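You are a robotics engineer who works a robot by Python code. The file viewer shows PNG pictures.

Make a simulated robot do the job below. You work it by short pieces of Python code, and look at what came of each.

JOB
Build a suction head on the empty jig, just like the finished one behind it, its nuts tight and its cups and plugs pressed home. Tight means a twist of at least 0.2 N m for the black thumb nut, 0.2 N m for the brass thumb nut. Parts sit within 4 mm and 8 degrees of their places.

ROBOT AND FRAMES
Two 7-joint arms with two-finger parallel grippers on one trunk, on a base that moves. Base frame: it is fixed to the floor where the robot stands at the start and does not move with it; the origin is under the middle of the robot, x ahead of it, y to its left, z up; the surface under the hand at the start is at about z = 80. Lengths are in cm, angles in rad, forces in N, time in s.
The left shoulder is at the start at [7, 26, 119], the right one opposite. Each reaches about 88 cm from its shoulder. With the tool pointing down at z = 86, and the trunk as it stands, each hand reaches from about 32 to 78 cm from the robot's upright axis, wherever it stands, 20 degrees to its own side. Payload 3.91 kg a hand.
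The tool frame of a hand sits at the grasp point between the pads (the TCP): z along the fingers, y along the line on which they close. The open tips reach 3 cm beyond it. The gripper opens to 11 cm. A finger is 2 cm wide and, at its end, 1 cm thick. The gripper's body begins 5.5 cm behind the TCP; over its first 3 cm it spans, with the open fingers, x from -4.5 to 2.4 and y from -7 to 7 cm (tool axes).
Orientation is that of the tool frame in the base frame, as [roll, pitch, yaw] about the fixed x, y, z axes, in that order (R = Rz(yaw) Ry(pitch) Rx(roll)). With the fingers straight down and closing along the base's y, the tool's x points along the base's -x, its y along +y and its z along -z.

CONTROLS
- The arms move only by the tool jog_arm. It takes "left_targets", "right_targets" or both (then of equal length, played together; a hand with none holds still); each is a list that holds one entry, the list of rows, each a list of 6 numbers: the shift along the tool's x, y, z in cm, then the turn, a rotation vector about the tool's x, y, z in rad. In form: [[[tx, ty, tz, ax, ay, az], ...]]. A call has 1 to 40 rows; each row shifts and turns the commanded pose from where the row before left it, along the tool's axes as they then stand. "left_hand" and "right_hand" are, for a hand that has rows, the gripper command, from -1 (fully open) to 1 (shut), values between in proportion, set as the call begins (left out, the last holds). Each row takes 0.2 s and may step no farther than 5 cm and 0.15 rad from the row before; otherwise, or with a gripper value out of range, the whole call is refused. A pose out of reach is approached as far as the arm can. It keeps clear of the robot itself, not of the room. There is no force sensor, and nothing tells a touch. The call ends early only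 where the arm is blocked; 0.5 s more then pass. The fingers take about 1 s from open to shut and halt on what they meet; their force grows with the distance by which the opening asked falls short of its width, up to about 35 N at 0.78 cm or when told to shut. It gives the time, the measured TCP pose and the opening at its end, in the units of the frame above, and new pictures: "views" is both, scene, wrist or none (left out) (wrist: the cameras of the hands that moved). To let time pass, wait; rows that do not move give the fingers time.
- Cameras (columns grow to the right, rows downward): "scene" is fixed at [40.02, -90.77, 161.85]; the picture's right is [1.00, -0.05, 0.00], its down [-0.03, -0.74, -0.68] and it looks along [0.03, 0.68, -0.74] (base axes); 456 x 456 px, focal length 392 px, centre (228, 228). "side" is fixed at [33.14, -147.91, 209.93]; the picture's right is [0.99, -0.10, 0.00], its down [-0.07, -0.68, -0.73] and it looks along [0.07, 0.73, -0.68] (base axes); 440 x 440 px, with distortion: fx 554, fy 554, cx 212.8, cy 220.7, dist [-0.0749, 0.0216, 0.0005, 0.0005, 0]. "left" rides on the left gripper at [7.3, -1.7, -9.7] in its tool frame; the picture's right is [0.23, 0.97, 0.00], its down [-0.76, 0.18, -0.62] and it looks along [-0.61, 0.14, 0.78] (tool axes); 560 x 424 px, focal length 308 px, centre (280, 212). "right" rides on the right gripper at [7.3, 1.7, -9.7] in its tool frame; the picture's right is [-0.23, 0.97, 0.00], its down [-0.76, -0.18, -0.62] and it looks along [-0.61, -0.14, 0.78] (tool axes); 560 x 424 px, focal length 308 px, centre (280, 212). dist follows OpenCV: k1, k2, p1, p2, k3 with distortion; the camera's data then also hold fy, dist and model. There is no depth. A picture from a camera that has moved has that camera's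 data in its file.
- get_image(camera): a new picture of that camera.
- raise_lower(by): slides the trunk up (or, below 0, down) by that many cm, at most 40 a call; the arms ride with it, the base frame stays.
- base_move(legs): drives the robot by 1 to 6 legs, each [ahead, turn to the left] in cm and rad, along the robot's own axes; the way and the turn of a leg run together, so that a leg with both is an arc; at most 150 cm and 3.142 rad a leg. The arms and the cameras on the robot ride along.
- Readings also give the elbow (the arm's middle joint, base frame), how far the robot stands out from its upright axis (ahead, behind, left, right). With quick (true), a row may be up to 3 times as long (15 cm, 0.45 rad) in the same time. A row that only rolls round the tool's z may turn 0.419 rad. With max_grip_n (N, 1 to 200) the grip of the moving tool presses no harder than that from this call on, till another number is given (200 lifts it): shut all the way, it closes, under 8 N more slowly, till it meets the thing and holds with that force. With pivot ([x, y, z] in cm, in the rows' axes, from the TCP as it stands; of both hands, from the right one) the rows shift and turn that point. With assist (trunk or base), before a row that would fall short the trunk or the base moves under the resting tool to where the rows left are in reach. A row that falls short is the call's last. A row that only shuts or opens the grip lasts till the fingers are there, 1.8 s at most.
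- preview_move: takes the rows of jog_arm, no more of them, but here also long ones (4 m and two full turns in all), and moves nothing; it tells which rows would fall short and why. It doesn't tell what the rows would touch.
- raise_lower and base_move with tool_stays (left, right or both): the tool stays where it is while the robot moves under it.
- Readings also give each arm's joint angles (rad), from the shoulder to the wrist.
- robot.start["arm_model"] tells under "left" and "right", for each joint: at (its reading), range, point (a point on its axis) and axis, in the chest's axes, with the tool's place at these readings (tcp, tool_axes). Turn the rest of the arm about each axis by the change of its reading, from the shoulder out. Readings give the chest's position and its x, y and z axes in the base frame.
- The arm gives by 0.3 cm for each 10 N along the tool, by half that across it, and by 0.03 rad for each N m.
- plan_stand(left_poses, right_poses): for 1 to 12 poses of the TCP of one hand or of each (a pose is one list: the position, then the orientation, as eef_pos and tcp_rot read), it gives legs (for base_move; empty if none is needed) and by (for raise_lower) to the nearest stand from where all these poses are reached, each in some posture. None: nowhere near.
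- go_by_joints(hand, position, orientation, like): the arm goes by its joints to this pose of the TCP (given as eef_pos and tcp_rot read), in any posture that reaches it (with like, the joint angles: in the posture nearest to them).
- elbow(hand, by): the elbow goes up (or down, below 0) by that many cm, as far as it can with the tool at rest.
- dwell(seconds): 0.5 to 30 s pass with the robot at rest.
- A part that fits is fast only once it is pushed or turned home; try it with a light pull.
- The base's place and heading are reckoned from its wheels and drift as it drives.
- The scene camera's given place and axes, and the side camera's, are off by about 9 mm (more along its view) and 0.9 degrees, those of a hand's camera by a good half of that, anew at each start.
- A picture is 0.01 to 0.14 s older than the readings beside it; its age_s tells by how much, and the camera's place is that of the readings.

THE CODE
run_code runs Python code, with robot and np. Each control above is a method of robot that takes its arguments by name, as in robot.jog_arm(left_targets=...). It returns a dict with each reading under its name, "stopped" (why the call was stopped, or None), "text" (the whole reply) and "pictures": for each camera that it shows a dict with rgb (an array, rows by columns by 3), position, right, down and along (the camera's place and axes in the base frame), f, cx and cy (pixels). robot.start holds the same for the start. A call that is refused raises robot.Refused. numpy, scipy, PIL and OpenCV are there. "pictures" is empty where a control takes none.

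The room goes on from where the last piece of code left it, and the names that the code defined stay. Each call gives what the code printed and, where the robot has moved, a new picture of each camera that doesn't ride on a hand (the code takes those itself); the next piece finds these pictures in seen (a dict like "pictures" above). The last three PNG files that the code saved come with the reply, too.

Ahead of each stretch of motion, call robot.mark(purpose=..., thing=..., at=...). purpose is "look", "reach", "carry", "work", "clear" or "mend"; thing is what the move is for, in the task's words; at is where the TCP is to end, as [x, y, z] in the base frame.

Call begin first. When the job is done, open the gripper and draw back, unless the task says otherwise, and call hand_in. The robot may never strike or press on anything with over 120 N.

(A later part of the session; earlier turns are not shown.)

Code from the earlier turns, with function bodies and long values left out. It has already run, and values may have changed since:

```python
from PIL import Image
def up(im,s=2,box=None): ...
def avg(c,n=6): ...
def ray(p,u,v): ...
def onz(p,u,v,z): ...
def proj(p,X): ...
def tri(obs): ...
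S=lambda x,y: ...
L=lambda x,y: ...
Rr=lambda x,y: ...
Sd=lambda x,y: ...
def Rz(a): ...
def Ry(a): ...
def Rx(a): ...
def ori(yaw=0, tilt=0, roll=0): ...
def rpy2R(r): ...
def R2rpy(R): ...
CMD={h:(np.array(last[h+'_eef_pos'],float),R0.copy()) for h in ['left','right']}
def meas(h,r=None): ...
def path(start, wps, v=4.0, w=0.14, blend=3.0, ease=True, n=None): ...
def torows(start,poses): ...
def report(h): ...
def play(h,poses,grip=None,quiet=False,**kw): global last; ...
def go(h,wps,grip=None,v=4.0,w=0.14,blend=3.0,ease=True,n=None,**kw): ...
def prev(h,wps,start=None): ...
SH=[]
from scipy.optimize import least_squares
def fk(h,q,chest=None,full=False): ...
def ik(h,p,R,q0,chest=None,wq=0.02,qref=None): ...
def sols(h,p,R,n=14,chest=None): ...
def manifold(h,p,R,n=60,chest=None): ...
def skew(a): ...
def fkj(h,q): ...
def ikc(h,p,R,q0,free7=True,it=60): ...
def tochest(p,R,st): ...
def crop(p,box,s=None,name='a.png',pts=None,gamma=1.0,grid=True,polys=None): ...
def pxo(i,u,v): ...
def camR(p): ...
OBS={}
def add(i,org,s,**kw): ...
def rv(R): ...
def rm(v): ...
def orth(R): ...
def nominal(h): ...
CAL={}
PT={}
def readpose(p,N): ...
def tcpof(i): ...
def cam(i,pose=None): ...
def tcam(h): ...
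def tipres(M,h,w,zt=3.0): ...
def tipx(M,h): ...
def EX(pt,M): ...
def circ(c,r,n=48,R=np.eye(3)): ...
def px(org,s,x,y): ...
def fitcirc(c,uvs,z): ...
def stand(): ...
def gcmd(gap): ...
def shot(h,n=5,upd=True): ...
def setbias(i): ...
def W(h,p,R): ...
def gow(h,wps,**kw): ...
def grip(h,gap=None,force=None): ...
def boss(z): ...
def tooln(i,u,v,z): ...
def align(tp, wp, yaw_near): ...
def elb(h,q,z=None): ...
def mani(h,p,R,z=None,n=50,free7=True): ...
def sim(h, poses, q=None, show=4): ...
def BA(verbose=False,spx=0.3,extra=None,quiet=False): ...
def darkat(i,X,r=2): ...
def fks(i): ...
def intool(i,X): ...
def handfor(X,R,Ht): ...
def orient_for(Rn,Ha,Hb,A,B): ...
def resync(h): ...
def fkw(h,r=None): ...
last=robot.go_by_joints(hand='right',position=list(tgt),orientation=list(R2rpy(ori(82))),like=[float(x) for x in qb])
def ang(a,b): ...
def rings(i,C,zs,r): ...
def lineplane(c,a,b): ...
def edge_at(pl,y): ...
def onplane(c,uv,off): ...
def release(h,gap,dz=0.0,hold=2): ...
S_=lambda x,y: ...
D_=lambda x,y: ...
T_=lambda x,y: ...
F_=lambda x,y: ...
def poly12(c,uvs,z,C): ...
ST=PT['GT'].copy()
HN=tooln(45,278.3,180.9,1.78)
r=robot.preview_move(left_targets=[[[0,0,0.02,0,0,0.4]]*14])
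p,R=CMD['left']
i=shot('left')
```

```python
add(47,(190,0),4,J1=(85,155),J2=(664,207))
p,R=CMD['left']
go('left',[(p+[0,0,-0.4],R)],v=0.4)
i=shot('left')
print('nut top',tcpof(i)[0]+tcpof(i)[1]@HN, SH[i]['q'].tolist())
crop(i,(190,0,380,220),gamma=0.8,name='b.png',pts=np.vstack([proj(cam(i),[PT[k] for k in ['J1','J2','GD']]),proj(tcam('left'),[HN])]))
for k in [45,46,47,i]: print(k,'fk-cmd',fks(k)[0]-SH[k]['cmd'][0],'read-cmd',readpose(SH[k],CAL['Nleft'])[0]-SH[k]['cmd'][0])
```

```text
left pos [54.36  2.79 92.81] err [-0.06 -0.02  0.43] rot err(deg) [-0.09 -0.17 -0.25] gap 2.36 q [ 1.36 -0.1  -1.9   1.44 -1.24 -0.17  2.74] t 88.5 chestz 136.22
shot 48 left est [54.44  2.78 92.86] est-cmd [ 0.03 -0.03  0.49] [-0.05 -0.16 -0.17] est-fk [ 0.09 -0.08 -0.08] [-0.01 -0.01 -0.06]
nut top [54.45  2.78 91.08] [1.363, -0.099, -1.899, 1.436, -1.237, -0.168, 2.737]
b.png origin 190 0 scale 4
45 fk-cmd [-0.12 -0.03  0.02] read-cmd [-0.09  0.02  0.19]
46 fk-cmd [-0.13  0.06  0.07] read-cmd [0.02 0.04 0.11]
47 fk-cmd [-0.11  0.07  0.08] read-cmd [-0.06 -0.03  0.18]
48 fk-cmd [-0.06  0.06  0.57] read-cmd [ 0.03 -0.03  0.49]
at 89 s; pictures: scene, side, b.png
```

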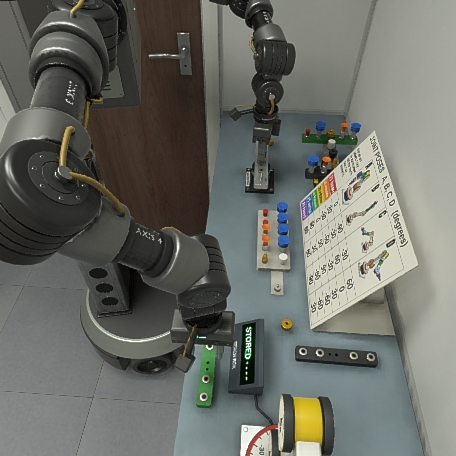

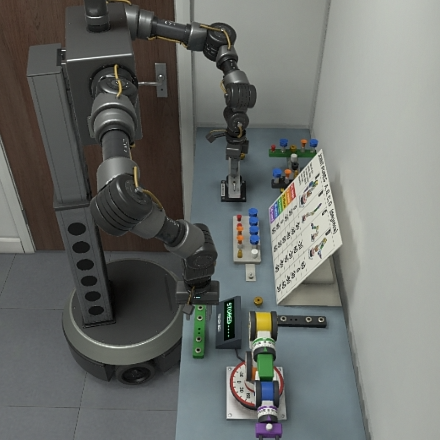

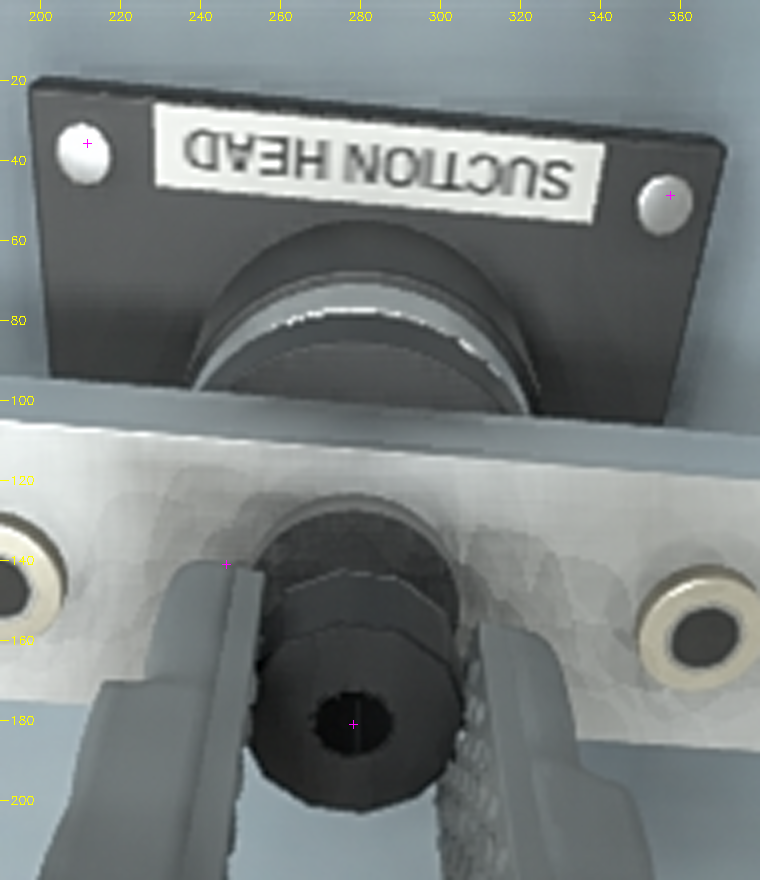

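```python
def turnposes(h,deg,dz=0,rate=0.4):
    # deg<0: clockwise seen from above; about the tool's own z
    p,R=CMD[h]; a=-np.radians(deg); N=1
    def wts(N): k=np.arange(N); return np.minimum(1,np.minimum((k+1)/2.0,(N-k)/2.0))
    while wts(N).sum()*rate<abs(a): N+=1
    s=np.cumsum(wts(N))/wts(N).sum()
    return [(p+R[:,2]*(-dz)*t,R@rm([0,0,a*t])) for t in s]
def turn(h,deg,dz=0,rate=0.4,**kw): return play(h,turnposes(h,deg,dz,rate),**kw)
turn('left',-165,rate=0.3)
i=shot('left')
print('nut top',tcpof(i)[0]+tcpof(i)[1]@HN, SH[i]['q'].tolist())
crop(i,(150,0,420,240),gamma=0.8,name='b.png',pts=np.vstack([proj(cam(i),[PT[k] for k in ['J1','J2','J3','J4','GD']]),proj(tcam('left'),[HN])]))
```

```text
left pos [54.35  2.73 92.78] err [-0.07 -0.08  0.4 ] rot err(deg) [0.22 0.09 0.2 ] gap 2.33 q [ 1.49 -0.16 -2.12  1.47 -1.03 -0.03 -0.03] t 91.2 chestz 136.38
shot 49 left est [54.32  2.8  92.82] est-cmd [-0.09 -0.    0.45] [0.2  0.05 0.13] est-fk [ 0.04 -0.05  0.07] [ 0.05 -0.04  0.05]
nut top [54.33  2.8  91.04] [1.485, -0.162, -2.124, 1.471, -1.028, -0.033, -0.033]
b.png origin 150 0 scale 4
at 91 s; pictures: scene, side, b.png
```

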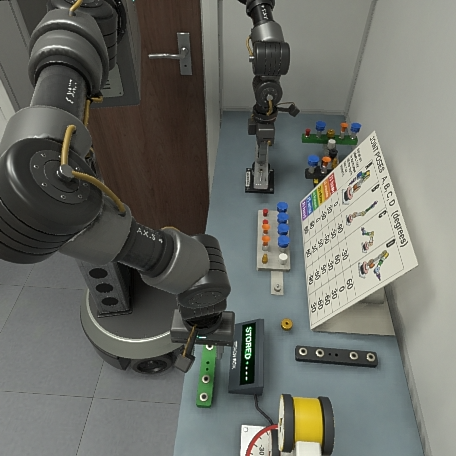

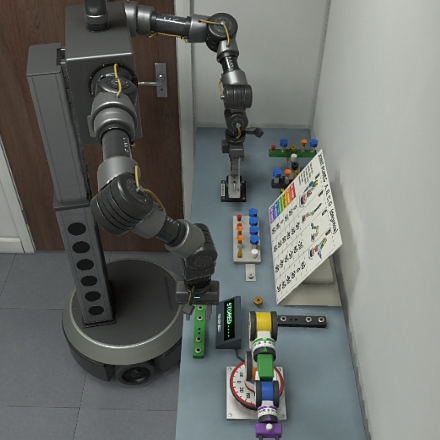

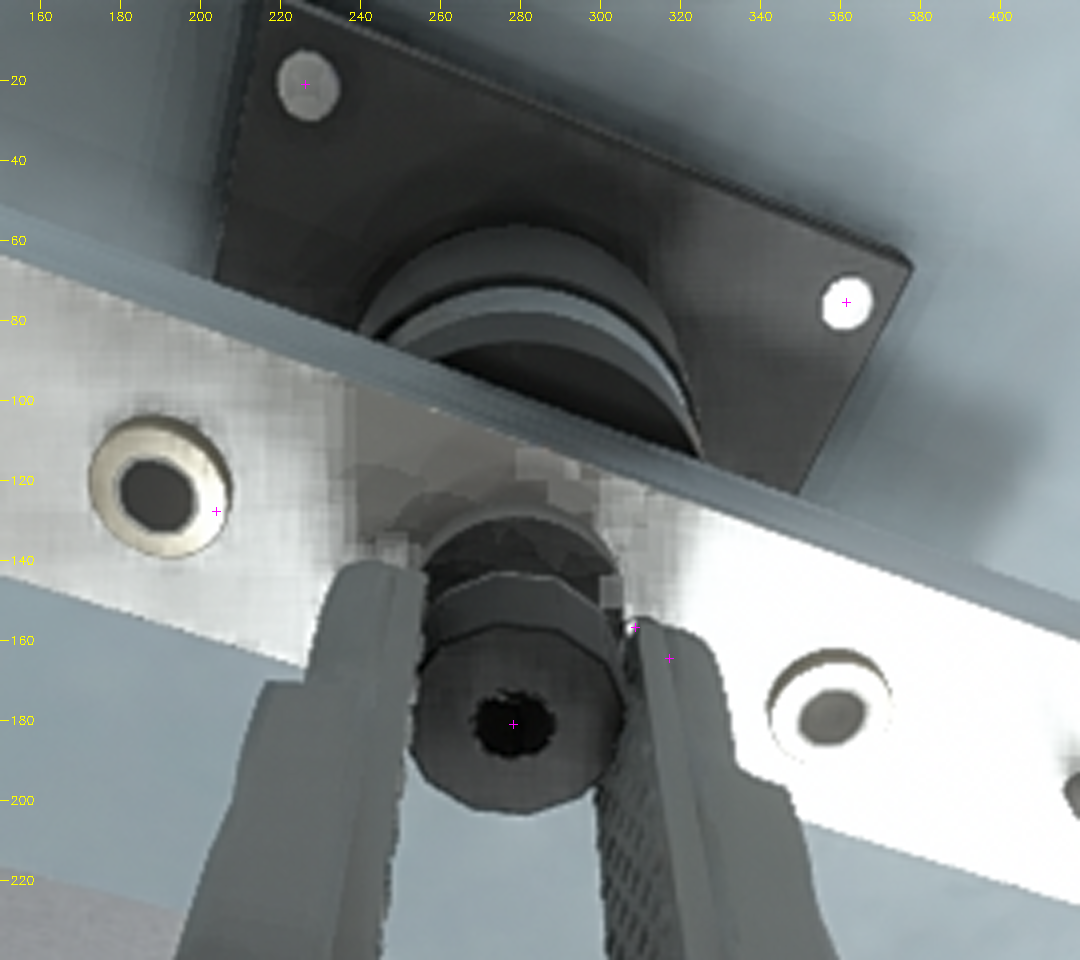

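```python
add(49,(150,0),4,J4=(308,86),J3=(847,303),A1=(157,495),A2=(832,717))
print(last['text'].split('\n')[11:12])
turn('left',-165,rate=0.4)
i=shot('left')
print([l for l in last['text'].split('\n') if 'allow' in l])
print('nut top',tcpof(i)[0]+tcpof(i)[1]@HN, SH[i]['q'].tolist())
crop(i,(150,0,420,240),gamma=0.8,name='b.png',pts=np.vstack([proj(cam(i),[PT[k] for k in ['J1','J2','J3','J4','GD']]),proj(tcam('left'),[HN])]))
```

```text
["left joints allow a turn about the tool's z of: [3.142, -3.142]"]
left pos [54.29  2.86 92.75] err [-0.13  0.05  0.37] rot err(deg) [ 0.15 -0.07 -0.04] gap 2.33 q [ 1.56 -0.21 -2.26  1.5  -0.89  0.04 -2.83] t 93.3 chestz 136.28
shot 50 left est [54.4   2.83 92.71] est-cmd [-0.01  0.02  0.33] [ 0.14 -0.09 -0.03] est-fk [ 0.08 -0.13 -0.09] [ 0.01 -0.1  -0.08]
["left joints allow a turn about the tool's z of: [0.349, -6.109]"]
nut top [54.4   2.84 90.93] [1.564, -0.209, -2.257, 1.503, -0.888, 0.035, -2.834]
b.png origin 150 0 scale 4
at 93 s; pictures: scene, side, b.png
```

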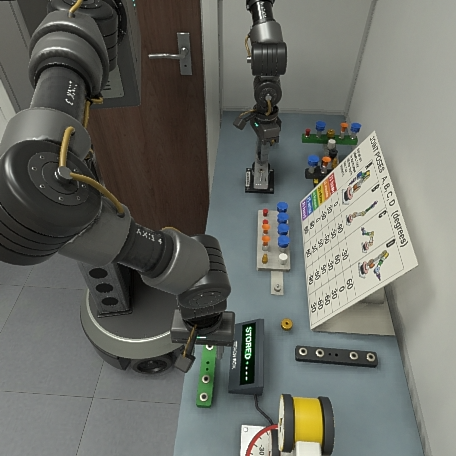

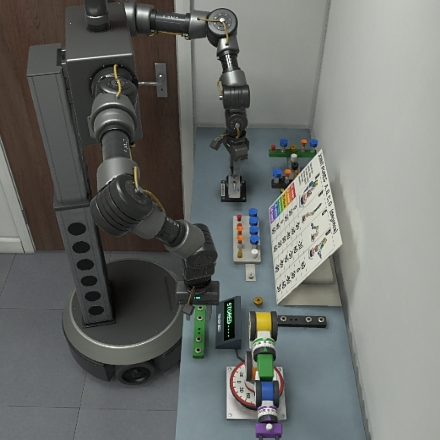

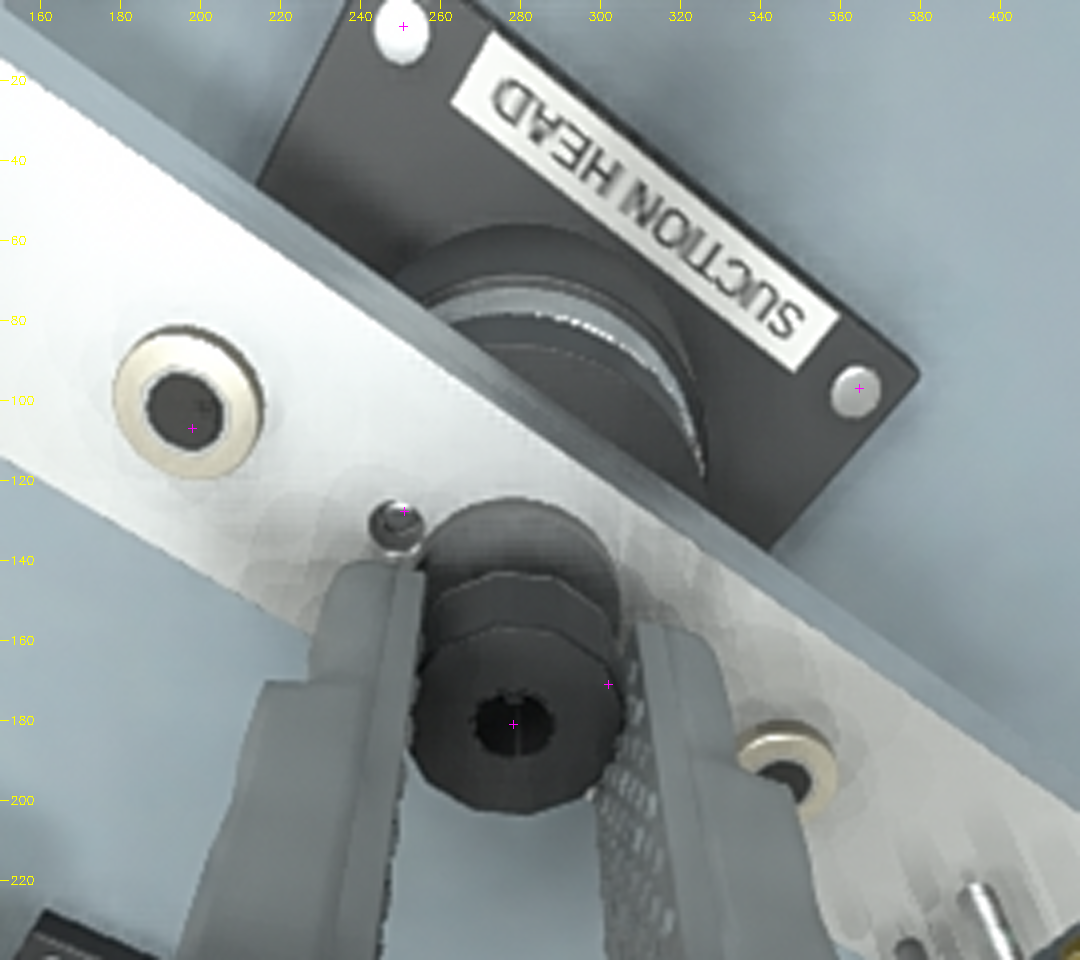

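```python
add(50,(150,0),4,J2=(856,392),A2=(185,411))
def rewind(h,deg,gap=3.6,dz=0):
    p,R=CMD[h]
    poses=[(p,R)]+turnposes(h,deg,0,0.41)
    if dz: poses.append((poses[-1][0]+[0,0,dz],poses[-1][1]))
    return play(h,poses,grip=gcmd(gap),quiet=True)
def stroke(h,deg,dz=0,force=20,rate=0.4,close=True):
    p,R=CMD[h]; tp=turnposes(h,deg,dz,rate)
    try: return play(h,([(p,R)] if close else [])+tp,grip=1.0,max_grip_n=force)
    except robot.Refused as e:
        print('refused',e); tp=[(p+[0,0,dz],Q) for _,Q in turnposes(h,deg,0,rate)]
        return play(h,([(p,R)] if close else [])+[(p+[0,0,dz],R)]+tp,grip=1.0,max_grip_n=force)
rewind('left',330)
report('left')
i=shot('left')
crop(i,(190,0,380,240),gamma=0.7,name='a.png',pts=np.vstack([proj(cam(i),[PT[k] for k in ['J1','J2','GD']]),proj(tcam('left'),[HN])]))
print('nut top by ray',onz(cam(i),278.3,184,90.95))
```

```text
left pos [54.44  2.81 92.45] err [0.02 0.   0.07] rot err(deg) [0.04 0.09 0.15] gap 3.63 q [ 1.33 -0.09 -1.85  1.42 -1.28 -0.2   2.71] t 97.5 chestz 136.11
shot 51 left est [54.42  2.81 92.48] est-cmd [ 0.01 -0.    0.11] [0.09 0.08 0.18] est-fk [ 0.18  0.01 -0.07] [ 0.1  -0.03  0.08]
a.png origin 190 0 scale 4
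nut top by ray [54.42  2.81 90.95]
at 97 s; pictures: scene, side, a.png
```

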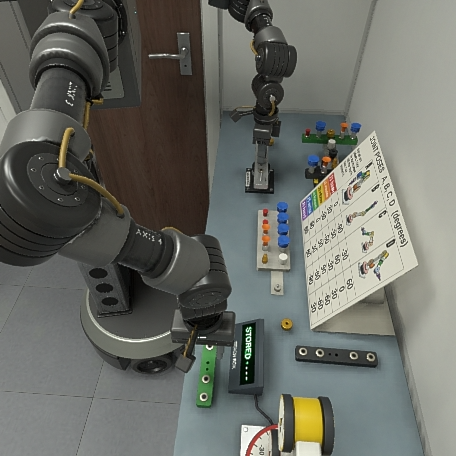

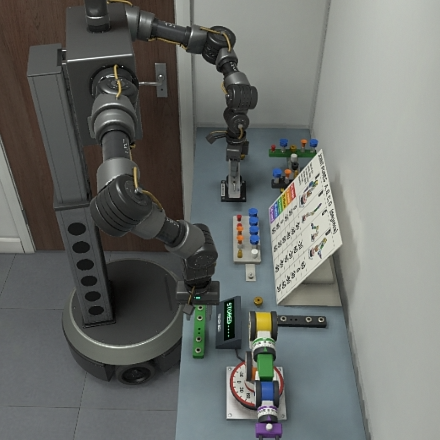

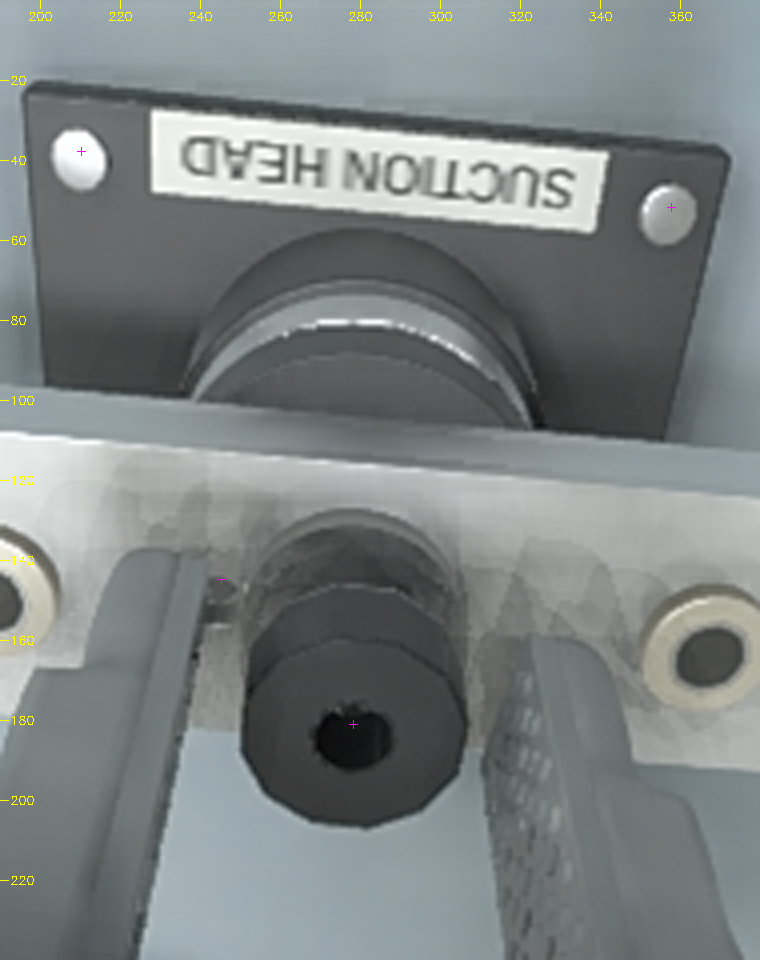

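```python
add(51,(190,0),4,J1=(79,160),J2=(668,214))
stroke('left',-330,dz=-0.2)
i=shot('left')
crop(i,(190,0,380,240),gamma=0.7,name='a.png',pts=np.vstack([proj(cam(i),[PT[k] for k in ['J1','J2','GD']]),proj(tcam('left'),[HN])]))
```

```text
left pos [54.45  2.93 92.39] err [0.03 0.12 0.21] rot err(deg) [0.03 0.13 0.07] gap 2.5 q [ 1.54 -0.2  -2.23  1.49 -0.92  0.02 -2.86] t 102.2 chestz 136.37
shot 52 left est [54.45  2.88 92.34] est-cmd [0.03 0.07 0.16] [0.05 0.17 0.07] est-fk [ 0.14  0.02 -0.22] [0.01 0.02 0.09]
a.png origin 190 0 scale 4
at 102 s; pictures: scene, side, a.png
```

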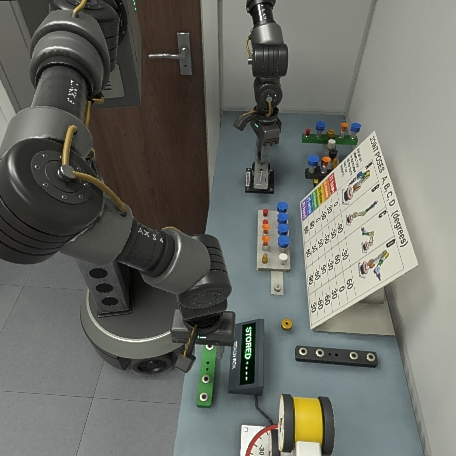

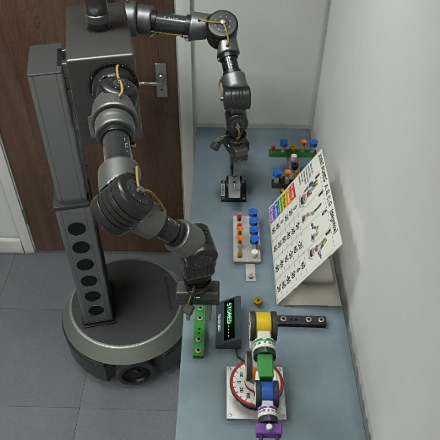

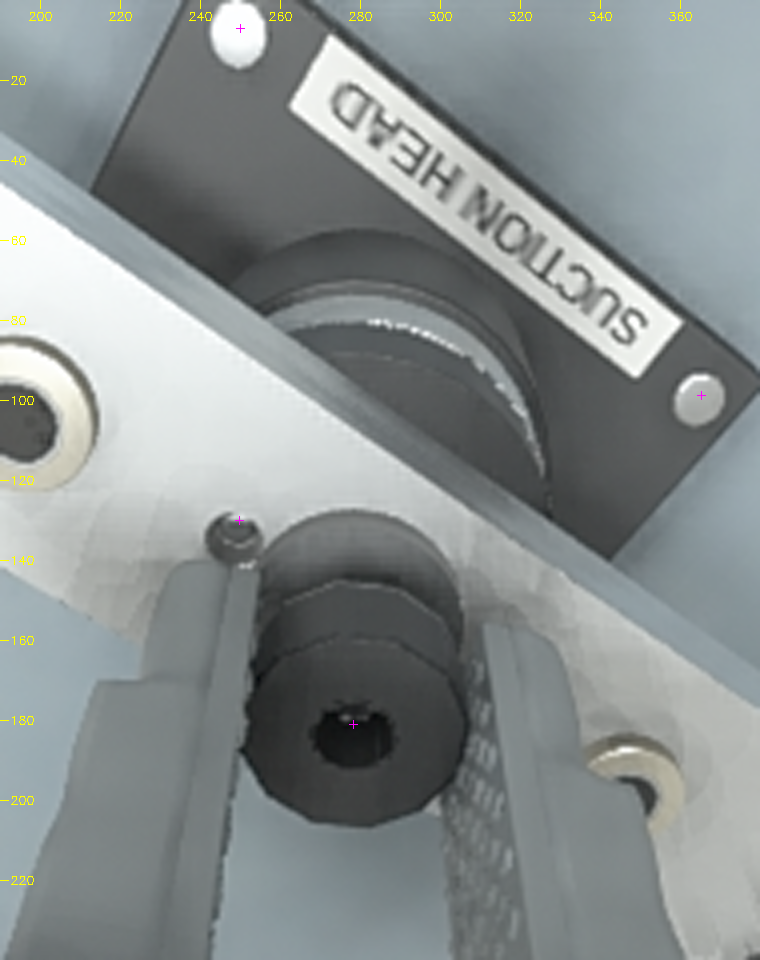

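```python
add(52,(190,0),4,J2=(699,399))
def yawlag(i):
    t,R=tcpof(i); c=SH[i]['cmd']; f,Q=fks(i); return round(float(np.degrees(rv(R@c[1].T)[2])),2),round(float(np.degrees(rv(Q@c[1].T)[2])),2)
rewind('left',338,dz=0.0)
i=shot('left'); a=crop(i,(235,115,325,215),s=5,gamma=0.6,name=None); print(yawlag(i))
stroke('left',-170,dz=-0.12)
i=shot('left'); b=crop(i,(235,115,325,215),s=5,gamma=0.6,name=None); print(yawlag(i))
Image.fromarray(np.hstack([a,b])).save('a.png')
```

```text
shot 53 left est [54.47  2.75 92.31] est-cmd [ 0.05 -0.05  0.14] [0.1  0.07 0.47] est-fk [ 0.13 -0.03 -0.07] [0.12 0.02 0.1 ]
(0.47, 0.37)
left pos [54.23  2.82 92.31] err [-0.19  0.01  0.25] rot err(deg) [-0.03  0.37  0.24] gap 2.34 q [ 1.47 -0.16 -2.11  1.46 -1.04 -0.04  0.  ] t 109.5 chestz 136.36
shot 54 left est [54.25  2.86 92.27] est-cmd [-0.16  0.05  0.22] [-0.02  0.42  0.19] est-fk [ 0.05  0.01 -0.  ] [-0.02 -0.09  0.04]
(0.19, 0.15)
at 109 s; pictures: scene, side, a.png
```

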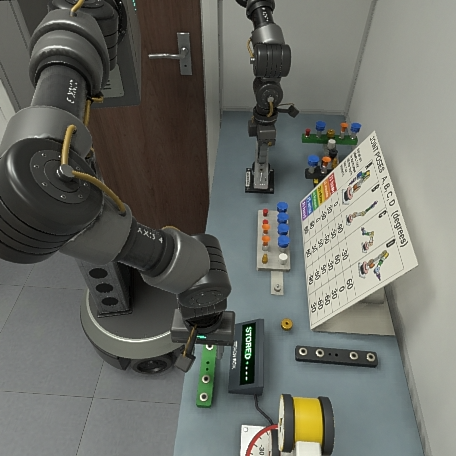

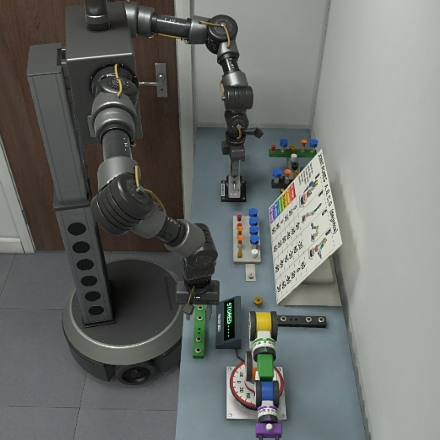

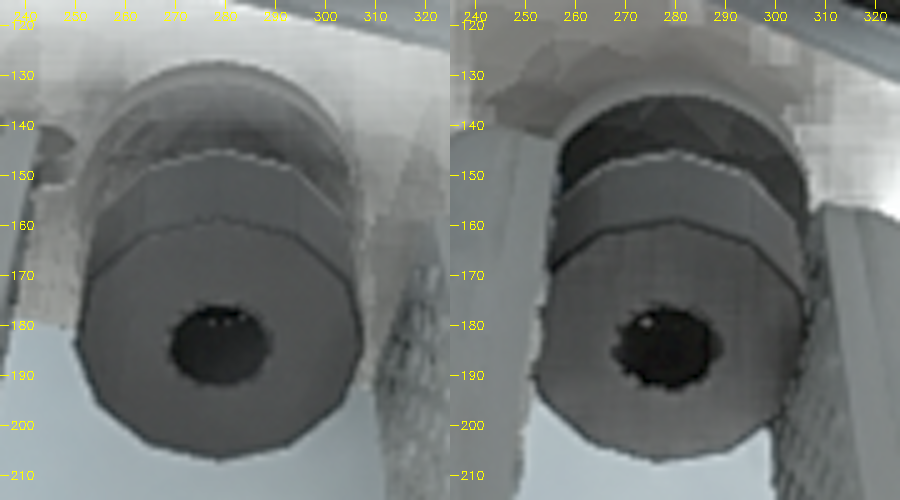

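```python
stroke('left',-168,dz=-0.08,close=False)
i=shot('left'); b=crop(i,(235,115,325,215),s=5,gamma=0.6,name=None); print(yawlag(i))
a=crop(52,(235,115,325,215),s=5,gamma=0.6,name=None)
Image.fromarray(np.hstack([a,b])).save('a.png')
print('nut top',tcpof(i)[0][2]-1.78+0.22)
```

```text
left pos [54.45  2.76 92.14] err [ 0.03 -0.05  0.16] rot err(deg) [ 0.    0.01 -0.16] gap 2.34 q [ 1.55 -0.21 -2.25  1.49 -0.89  0.03 -2.85] t 111.7 chestz 136.11
shot 55 left est [54.47  2.78 92.22] est-cmd [ 0.05 -0.03  0.25] [ 0.    0.02 -0.16] est-fk [ 0.1  -0.05 -0.07] [ 0.1  -0.03 -0.06]
(-0.16, -0.1)
nut top 90.66270424352291
at 112 s; pictures: scene, side, a.png
```

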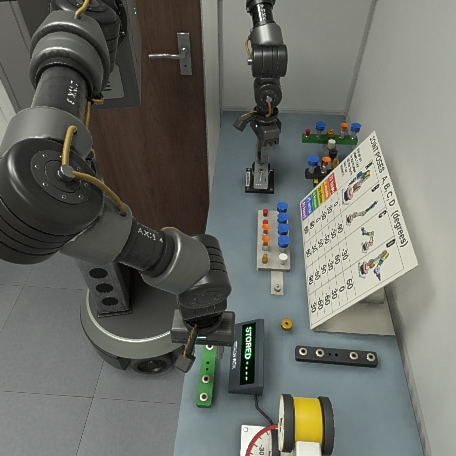

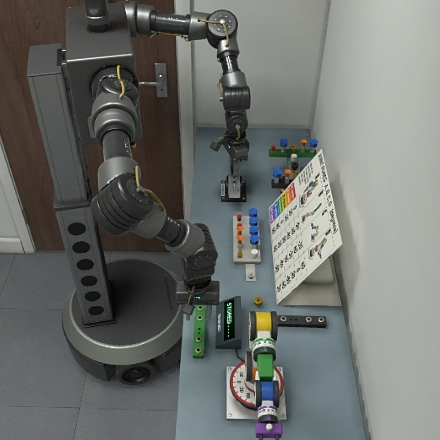

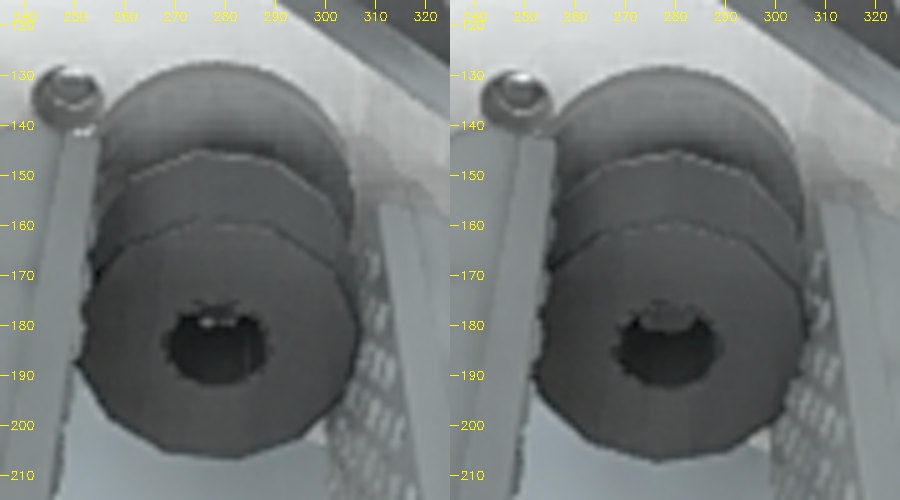

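```python
rewind('left',328)
ims=[]
i=shot('left'); ims.append(crop(i,(235,115,325,215),s=3,gamma=0.6,name=None)); print(yawlag(i))
for k in range(4):
    stroke('left',-80,dz=-0.05,close=(k==0),rate=0.3)
    i=shot('left'); ims.append(crop(i,(235,115,325,215),s=3,gamma=0.6,name=None)); l=yawlag(i); print('lag',l,'gap',last['left_finger_gap'])
    if np.mean(l)>0.55 or last['left_finger_gap']>2.47: break
while len(ims)<6: ims.append(ims[0]*0)
Image.fromarray(up(np.vstack([np.hstack(ims[:3]),np.hstack(ims[3:])]),1.4)).save('a.png')
```

```text
shot 56 left est [54.49  2.83 92.23] est-cmd [0.08 0.02 0.26] [-0.2  -0.13  0.35] est-fk [ 0.19 -0.   -0.06] [-0.03  0.04 -0.02]
(0.35, 0.36)
left pos [54.36  2.62 91.98] err [-0.06 -0.19  0.05] rot err(deg) [-0.04  0.07 -0.12] gap 2.47 q [ 1.46 -0.15 -2.1   1.46 -1.05 -0.05  1.39] t 118.0 chestz 136.26
shot 57 left est [54.34  2.68 92.05] est-cmd [-0.07 -0.13  0.12] [-0.01  0.11 -0.17] est-fk [ 0.15 -0.23 -0.04] [-0.09 -0.1  -0.06]
lag (-0.17, -0.11) gap 2.47
left pos [54.37  2.82 92.  ] err [-0.05  0.01  0.12] rot err(deg) [ 0.05  0.03 -0.11] gap 2.34 q [ 1.48 -0.16 -2.13  1.47 -1.02 -0.04  0.01] t 119.7 chestz 136.12
shot 58 left est [54.35  2.82 92.07] est-cmd [-0.07  0.02  0.19] [ 0.04  0.07 -0.07] est-fk [ 0.1  -0.06 -0.  ] [-0.03  0.01  0.06]
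lag (-0.07, -0.13) gap 2.34
left pos [54.37  2.91 92.11] err [-0.05  0.1   0.28] rot err(deg) [0.17 0.44 0.08] gap 2.34 q [ 1.47 -0.17 -2.13  1.45 -1.02 -0.03 -1.39] t 121.4 chestz 136.41
shot 59 left est [54.41  2.85 92.13] est-cmd [-0.01  0.05  0.3 ] [0.14 0.38 0.12] est-fk [0.13 0.06 0.08] [-0.06  0.02  0.03]
lag (0.12, 0.09) gap 2.34
left pos [54.35  2.94 92.08] err [-0.07  0.13  0.3 ] rot err(deg) [ 0.23  0.4  -0.02] gap 2.34 q [ 1.52 -0.2  -2.22  1.47 -0.93  0.02 -2.74] t 122.9 chestz 136.33
shot 60 left est [54.37  2.89 92.06] est-cmd [-0.05  0.09  0.29] [ 0.13  0.39 -0.05] est-fk [0.15 0.08 0.04] [ 0.06 -0.04  0.1 ]
lag (-0.05, -0.15) gap 2.34
at 123 s; pictures: scene, side, a.png
```

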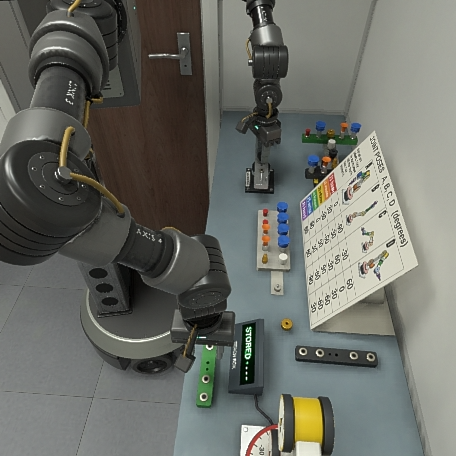

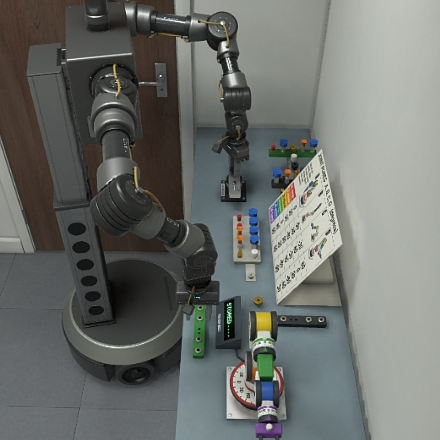

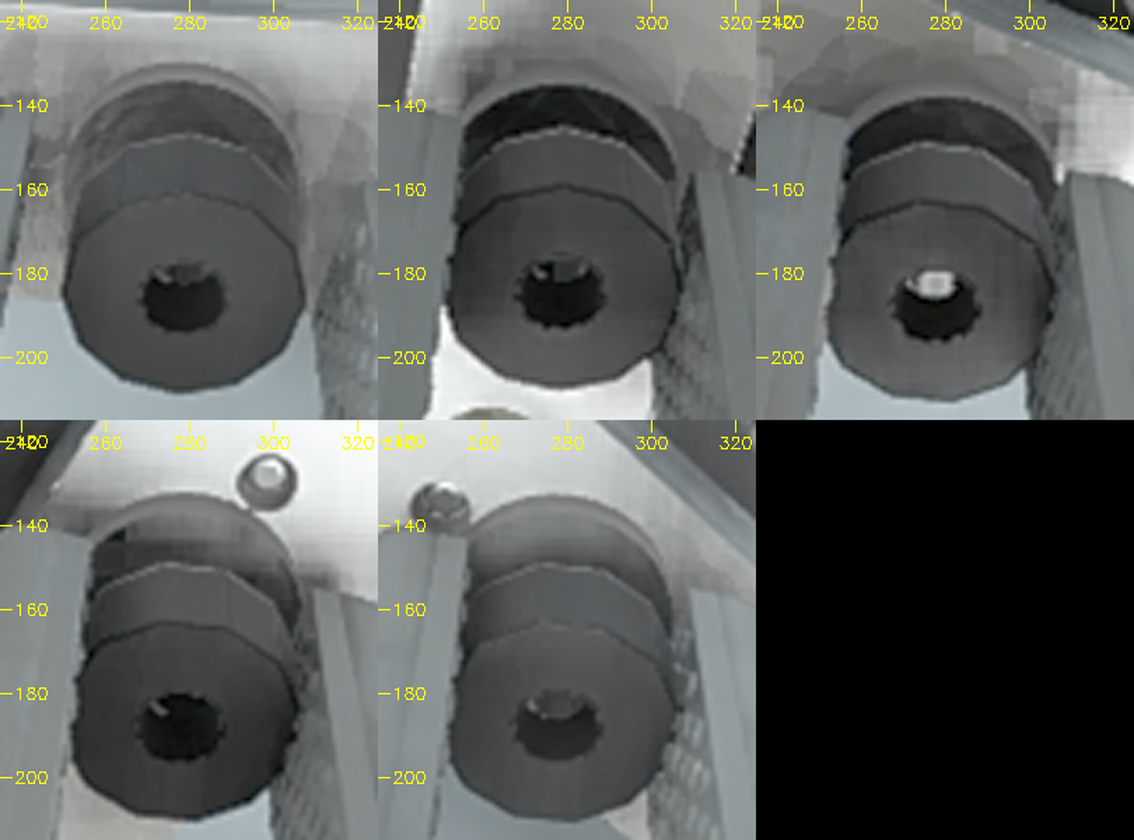

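```python
def sheet(ims,name='a.png',s=1.4,cols=3):
    ims=list(ims)
    while len(ims)%cols: ims.append(ims[0]*0)
    Image.fromarray(up(np.vstack([np.hstack(ims[k:k+cols]) for k in range(0,len(ims),cols)]),s)).save(name)
rewind('left',326,dz=0.1)
ims=[]
i=shot('left'); ims.append(crop(i,(235,115,325,215),s=3,gamma=0.6,name=None)); print(yawlag(i))
for k in range(4):
    stroke('left',-80,dz=-0.05,close=(k==0),rate=0.3)
    i=shot('left'); ims.append(crop(i,(235,115,325,215),s=3,gamma=0.6,name=None)); l=yawlag(i); print('lag',l,'gap',last['left_finger_gap'])
    if np.mean(l)>0.5 or last['left_finger_gap']>2.5: break
sheet(ims)
```

```text
shot 61 left est [54.44  2.89 92.08] est-cmd [0.03 0.08 0.21] [ 0.15 -0.01  0.4 ] est-fk [0.13 0.09 0.07] [0.14 0.05 0.06]
(0.4, 0.34)
left pos [54.37  2.89 92.16] err [-0.05  0.08  0.33] rot err(deg) [0.02 0.29 0.06] gap 2.45 q [ 1.44 -0.15 -2.07  1.45 -1.08 -0.07  1.48] t 129.6 chestz 136.07
shot 62 left est [54.41  2.8  92.15] est-cmd [-0.01 -0.01  0.32] [0.05 0.26 0.08] est-fk [0.16 0.01 0.16] [-0.08 -0.02  0.1 ]
lag (0.08, -0.02) gap 2.45
left pos [54.35  2.96 92.12] err [-0.07  0.15  0.34] rot err(deg) [0.45 0.15 0.37] gap 2.33 q [ 1.48 -0.16 -2.13  1.47 -1.03 -0.03  0.13] t 131.2 chestz 135.83
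shot 63 left est [54.37  2.92 92.11] est-cmd [-0.05  0.12  0.34] [0.39 0.08 0.4 ] est-fk [ 0.14 -0.    0.04] [ 0.02 -0.02  0.01]
lag (0.4, 0.39) gap 2.33
left pos [54.32  2.66 92.15] err [-0.1  -0.15  0.42] rot err(deg) [0.2  0.09 0.38] gap 2.48 q [ 1.48 -0.17 -2.13  1.46 -1.02 -0.03 -1.27] t 132.9 chestz 135.83
shot 64 left est [54.41  2.66 92.06] est-cmd [-0.01 -0.14  0.34] [0.2  0.14 0.35] est-fk [ 0.1  -0.02 -0.01] [0.07 0.05 0.1 ]
lag (0.35, 0.25) gap 2.48
left pos [54.34  2.86 91.94] err [-0.08  0.05  0.26] rot err(deg) [0.27 0.39 0.57] gap 2.41 q [ 1.52 -0.19 -2.2   1.47 -0.95  0.01 -2.62] t 134.7 chestz 136.06
shot 65 left est [54.37  2.85 91.9 ] est-cmd [-0.05  0.05  0.22] [0.33 0.36 0.6 ] est-fk [ 0.09  0.   -0.1 ] [ 0.08  0.07 -0.03]
lag (0.6, 0.63) gap 2.41
at 135 s; pictures: scene, side, a.png
```

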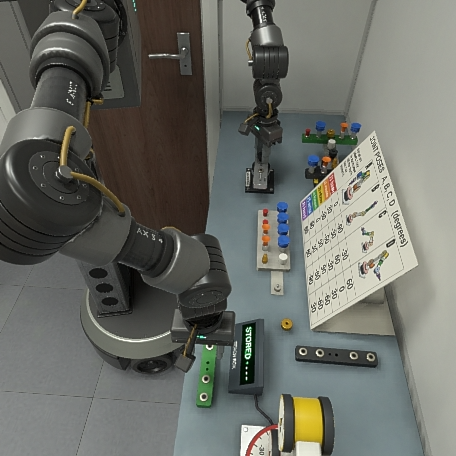

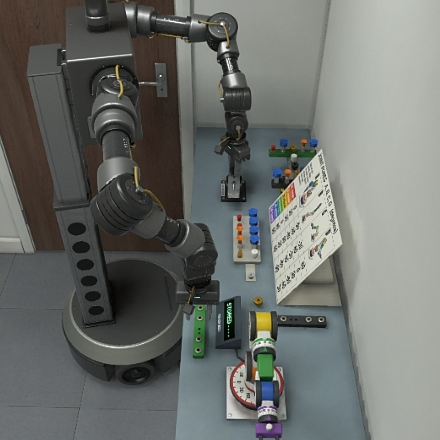

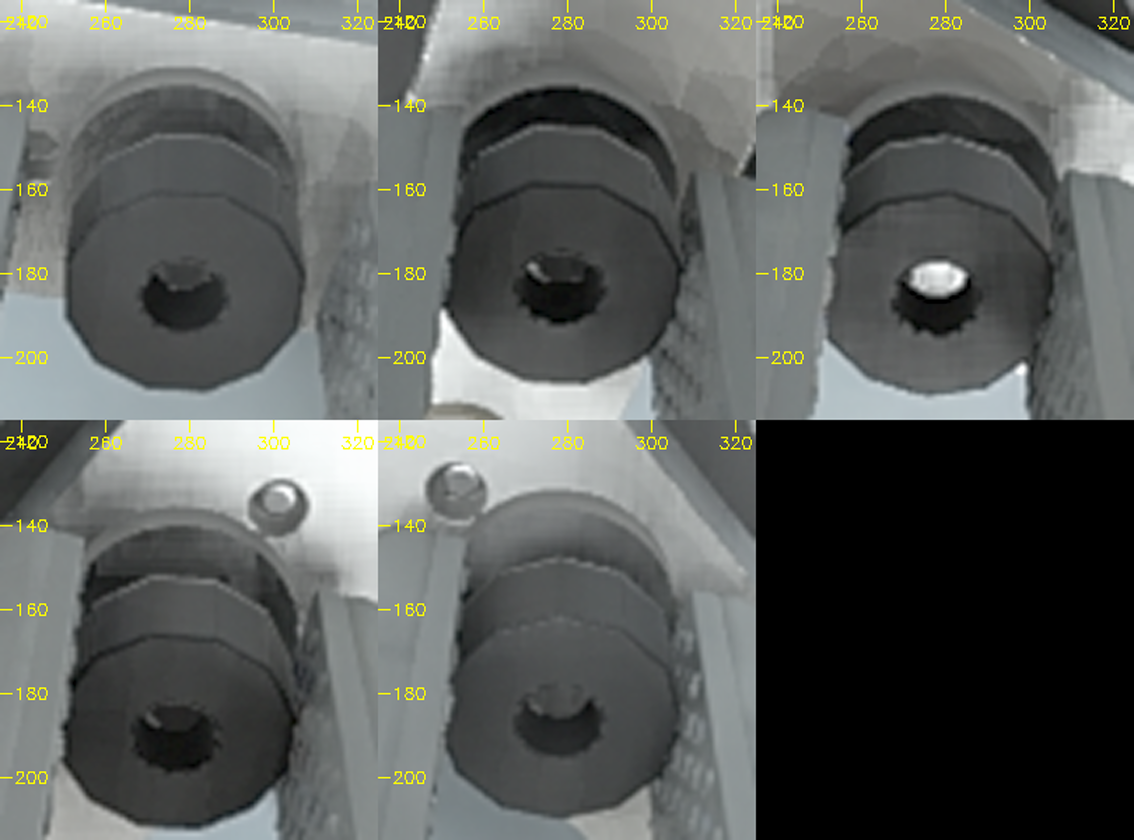

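```python
from scipy.ndimage import map_coordinates,gaussian_filter
from scipy.optimize import minimize
def nutfit(i,r=1.28,zt=1.55,show=None):
    c=tcam(SH[i]['cam']); g=SH[i]['rgb'].astype(float); g=np.log(g+8)
    G=[gaussian_filter(g[...,k],0.6) for k in range(3)]
    def score(x,th,ret=False):
        a=np.radians(th+30*np.arange(13)); V=np.c_[x[0]+x[2]*np.cos(a),x[1]+x[2]*np.sin(a),np.full(13,zt)]; U=proj(c,V); s=0
        if ret: return U
        for k in range(12):
            m=(a[k]+a[k+1])/2
            if abs(np.sin(m))>0.8: continue
            t=np.linspace(0.08,0.92,8)[:,None]; Pp=U[k]*(1-t)+U[k+1]*t; d=U[k+1]-U[k]; n=np.array([-d[1],d[0]])/np.linalg.norm(d)
            dd=np.array([(map_coordinates(Gk,((Pp+0.7*n)-0.5)[:,::-1].T,order=1)-map_coordinates(Gk,((Pp-0.7*n)-0.5)[:,::-1].T,order=1)).mean() for Gk in G]); s+=np.sqrt(np.linalg.norm(dd)+1e-4)
        return -s
    best=None
    for x0 in np.arange(-0.3,0.31,0.075):
        for y0 in [-0.05,0.0,0.05]:
            s=score([x0,y0,r],7.5)+score([x0,y0,r],22.5)
            if best is None or s<best[0]: best=(s,x0,y0)
    rs=[minimize(lambda x:score(x,x[3]*100),[best[1],best[2],r,t/100],method='Nelder-Mead',options=dict(xatol=2e-3,fatol=1e-4,initial_simplex=np.array([best[1],best[2],r,t/100])+np.vstack([np.zeros(4),np.eye(4)*0.03]))) for t in (2,12,22)]
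    x=min(rs,key=lambda s:s.fun).x; th=x[3]*100
    d=tcpof(i)[1]@[np.cos(np.radians(th)),np.sin(np.radians(th)),0]
    return dict(rel=round((15-th+15)%30-15,1),world=round(np.degrees(np.arctan2(d[1],d[0]))%30,1),x=x[:3].round(2),U=score(x,th,True))
ims=[]
for i in [44,50,51,52,53,54,55,56,57,58,59,60,61,62,63,64,65]:
    f=nutfit(i,zt=1.78 if i<51 else 1.5); R=tcpof(i)[1]; print(i,'yaw %.1f'%(np.degrees(np.arctan2(-R[1,0],-R[0,0]))%360),'rel',f['rel'],'world',f['world'],f['x'],'gap',SH[i]['gap'])
    if i>=60: ims.append(crop(i,(240,145,320,220),s=4,gamma=0.6,name=None,polys=[f['U']],grid=False))
sheet(ims,s=1.15)
```

```text
44 yaw 300.5 rel 6.9 world 22.4 [-0.    0.03  1.27] gap 2.4
50 yaw 14.9 rel 6.9 world 6.8 [-0.01  0.05  1.29] gap 2.33
51 yaw 345.1 rel 6.9 world 7.0 [0.03 0.01 1.3 ] gap 3.63
52 yaw 15.0 rel 8.2 world 8.2 [-0.01  0.01  1.26] gap 2.5
53 yaw 353.4 rel 6.9 world 15.3 [0.04 0.04 1.31] gap 3.59
54 yaw 183.1 rel -7.8 world 10.3 [0.01 0.   1.31] gap 2.34
55 yaw 14.8 rel -7.9 world 21.9 [-0.01  0.05  1.28] gap 2.34
56 yaw 343.3 rel -6.9 world 21.4 [-0.1   0.05  1.27] gap 3.54
57 yaw 262.7 rel -7.5 world 0.2 [-0.05  0.03  1.26] gap 2.47
58 yaw 182.8 rel 7.0 world 24.9 [-0.23  0.02  1.27] gap 2.34
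59 yaw 103.0 rel 8.4 world 6.4 [-0.17  0.03  1.31] gap 2.34
60 yaw 22.9 rel 8.1 world 15.9 [-0.22  0.02  1.28] gap 2.34
61 yaw 349.3 rel 10.5 world 14.8 [-0.09  0.04  1.26] gap 3.64
62 yaw 269.0 rel 10.3 world 24.3 [0.05 0.01 1.3 ] gap 2.45
63 yaw 189.3 rel -7.1 world 17.2 [-0.14  0.01  1.27] gap 2.33
64 yaw 109.3 rel 9.4 world 13.6 [-0.31  0.02  1.3 ] gap 2.48
65 yaw 29.5 rel -7.3 world 7.3 [-0.16  0.03  1.28] gap 2.41
at 135 s; pictures: a.png
```

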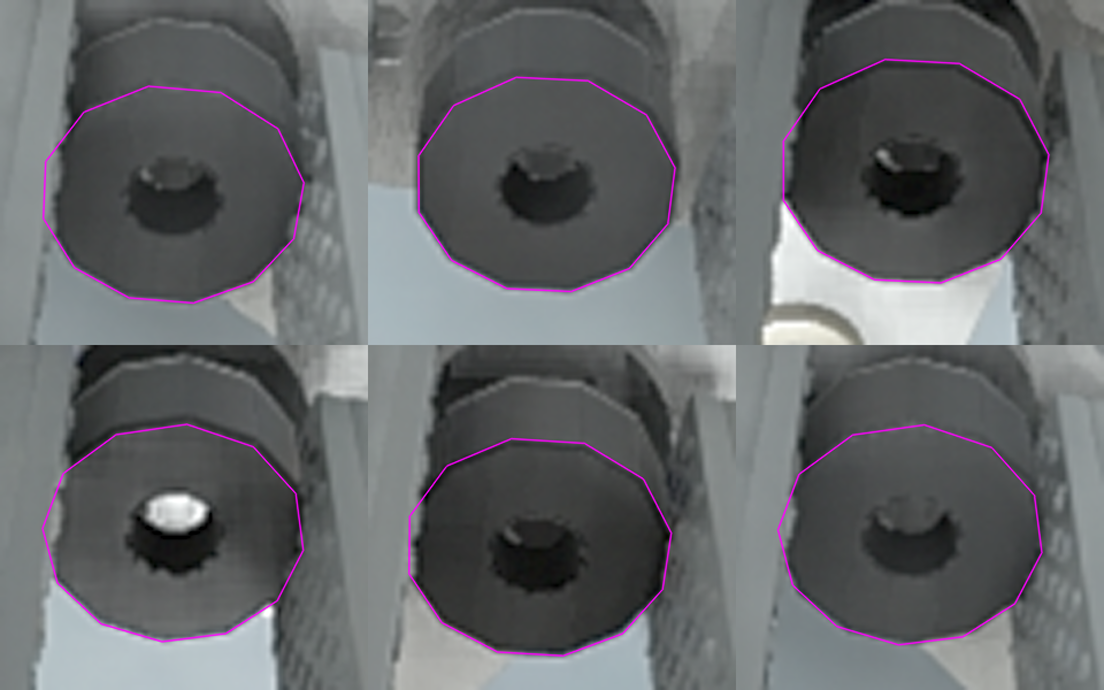

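```python
def nutfit(i,r=1.28,zt=1.55,x0=None):
    c=tcam(SH[i]['cam']); g=np.log(SH[i]['rgb'].astype(float)+8); G=[gaussian_filter(g[...,k],0.5) for k in range(3)]
    ph=np.radians(np.r_[np.arange(-52,53,2.0),np.arange(128,233,2.0)])
    def prof(cx,cy,rs):
        X=np.stack([cx+rs[None]*np.cos(ph)[:,None],cy+rs[None]*np.sin(ph)[:,None],np.full((len(ph),len(rs)),zt)],-1); U=proj(c,X)-0.5
        I=np.stack([map_coordinates(Gk,[U[...,1],U[...,0]],order=3) for Gk in G],-1)
        return np.linalg.norm(np.gradient(I,axis=1),axis=-1)
    if x0 is None:
        rs=np.linspace(r-0.06,r+0.02,5)
        cand=[(np.sqrt(prof(x,0,rs).mean(1)).sum(),x) for x in np.arange(-0.4,0.41,0.04)]; x0=max(cand)[1]
    rs=np.linspace(r-0.13,r+0.09,45); E=prof(x0,0,rs); w=np.maximum(E-0.6*E.max(1,keepdims=True),0); rr=(w*rs).sum(1)/w.sum(1)
    X=np.c_[x0+rr*np.cos(ph),rr*np.sin(ph)]; near=np.cos(ph)>0
    def res(x):
        d=X-x[:2]; a=np.degrees(np.arctan2(d[:,1],d[:,0])); b=np.radians((a-x[4])%30-15)
        return np.hypot(*d.T)*np.cos(b)-np.where(near,x[2],x[3])*np.cos(np.radians(15))
    s=min([least_squares(res,[x0,0,r,r,t],loss='cauchy',f_scale=0.01) for t in (2,8,14,20,26)],key=lambda s:s.cost); x=s.x; th=x[4]
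    d=tcpof(i)[1]@[np.cos(np.radians(th)),np.sin(np.radians(th)),0]; a=np.radians(th+30*np.arange(13))
    return dict(rel=round((30-th)%30-15,1),world=round(np.degrees(np.arctan2(d[1],d[0]))%30,1),x=x[:4].round(2),U=proj(c,np.c_[x[0]+x[3]*np.cos(a),x[1]+x[3]*np.sin(a),np.full(13,zt)]))
def yawof(R): return np.degrees(np.arctan2(-R[1,0],-R[0,0]))%360
ims=[]
for i in [44,50,51,52,53,54,55,56,57,58,59,60,61,62,63,64,65]:
    f=nutfit(i,zt=1.78 if i<51 else 1.5); print(i,'yaw %.1f'%yawof(tcpof(i)[1]),'rel',f['rel'],'world',f['world'],f['x'],'gap',SH[i]['gap'],yawlag(i))
    if i>=60: ims.append(crop(i,(240,145,320,220),s=4,gamma=0.6,name=None,polys=[f['U']],grid=False))
sheet(ims,s=1.15)
```

```text
44 yaw 300.5 rel 0.1 world 15.6 [-0.02  0.01  1.3   1.25] gap 2.4 (0.11, 0.09)
50 yaw 14.9 rel 7.0 world 6.9 [-0.    0.02  1.26  1.29] gap 2.33 (-0.03, 0.04)
51 yaw 345.1 rel 6.7 world 6.8 [0.01 0.02 1.24 1.28] gap 3.63 (0.18, 0.1)
52 yaw 15.0 rel 6.9 world 6.8 [0.01 0.02 1.26 1.28] gap 2.5 (0.07, -0.02)
53 yaw 353.4 rel -2.5 world 5.9 [0.02 0.04 1.29 1.29] gap 3.59 (0.47, 0.37)
54 yaw 183.1 rel -5.0 world 13.1 [0.01 0.04 1.28 1.3 ] gap 2.34 (0.19, 0.15)
55 yaw 14.8 rel -5.7 world 24.0 [-0.02  0.03  1.28  1.27] gap 2.34 (-0.16, -0.1)
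56 yaw 343.3 rel -4.3 world 23.9 [-0.08  0.05  1.27  1.28] gap 3.54 (0.35, 0.36)
57 yaw 262.7 rel -3.5 world 4.2 [-0.03  0.04  1.31  1.28] gap 2.47 (-0.17, -0.11)
58 yaw 182.8 rel 6.7 world 24.5 [-0.17  0.04  1.28  1.33] gap 2.34 (-0.07, -0.13)
59 yaw 103.0 rel 7.1 world 5.1 [-0.17  0.03  1.29  1.3 ] gap 2.34 (0.12, 0.09)
60 yaw 22.9 rel 6.8 world 14.7 [-0.2   0.03  1.27  1.3 ] gap 2.34 (-0.05, -0.15)
61 yaw 349.3 rel 10.2 world 14.5 [-0.08  0.04  1.29  1.27] gap 3.64 (0.4, 0.34)
62 yaw 269.0 rel 11.4 world 25.4 [0.02 0.02 1.3  1.27] gap 2.45 (0.08, -0.02)
63 yaw 189.3 rel -8.0 world 16.4 [-0.08  0.04  1.27  1.33] gap 2.33 (0.4, 0.39)
64 yaw 109.3 rel 9.6 world 13.8 [-0.29  0.03  1.26  1.31] gap 2.48 (0.35, 0.25)
65 yaw 29.5 rel -1.8 world 12.7 [-0.13  0.04  1.28  1.31] gap 2.41 (0.6, 0.63)
at 135 s; pictures: a.png
```

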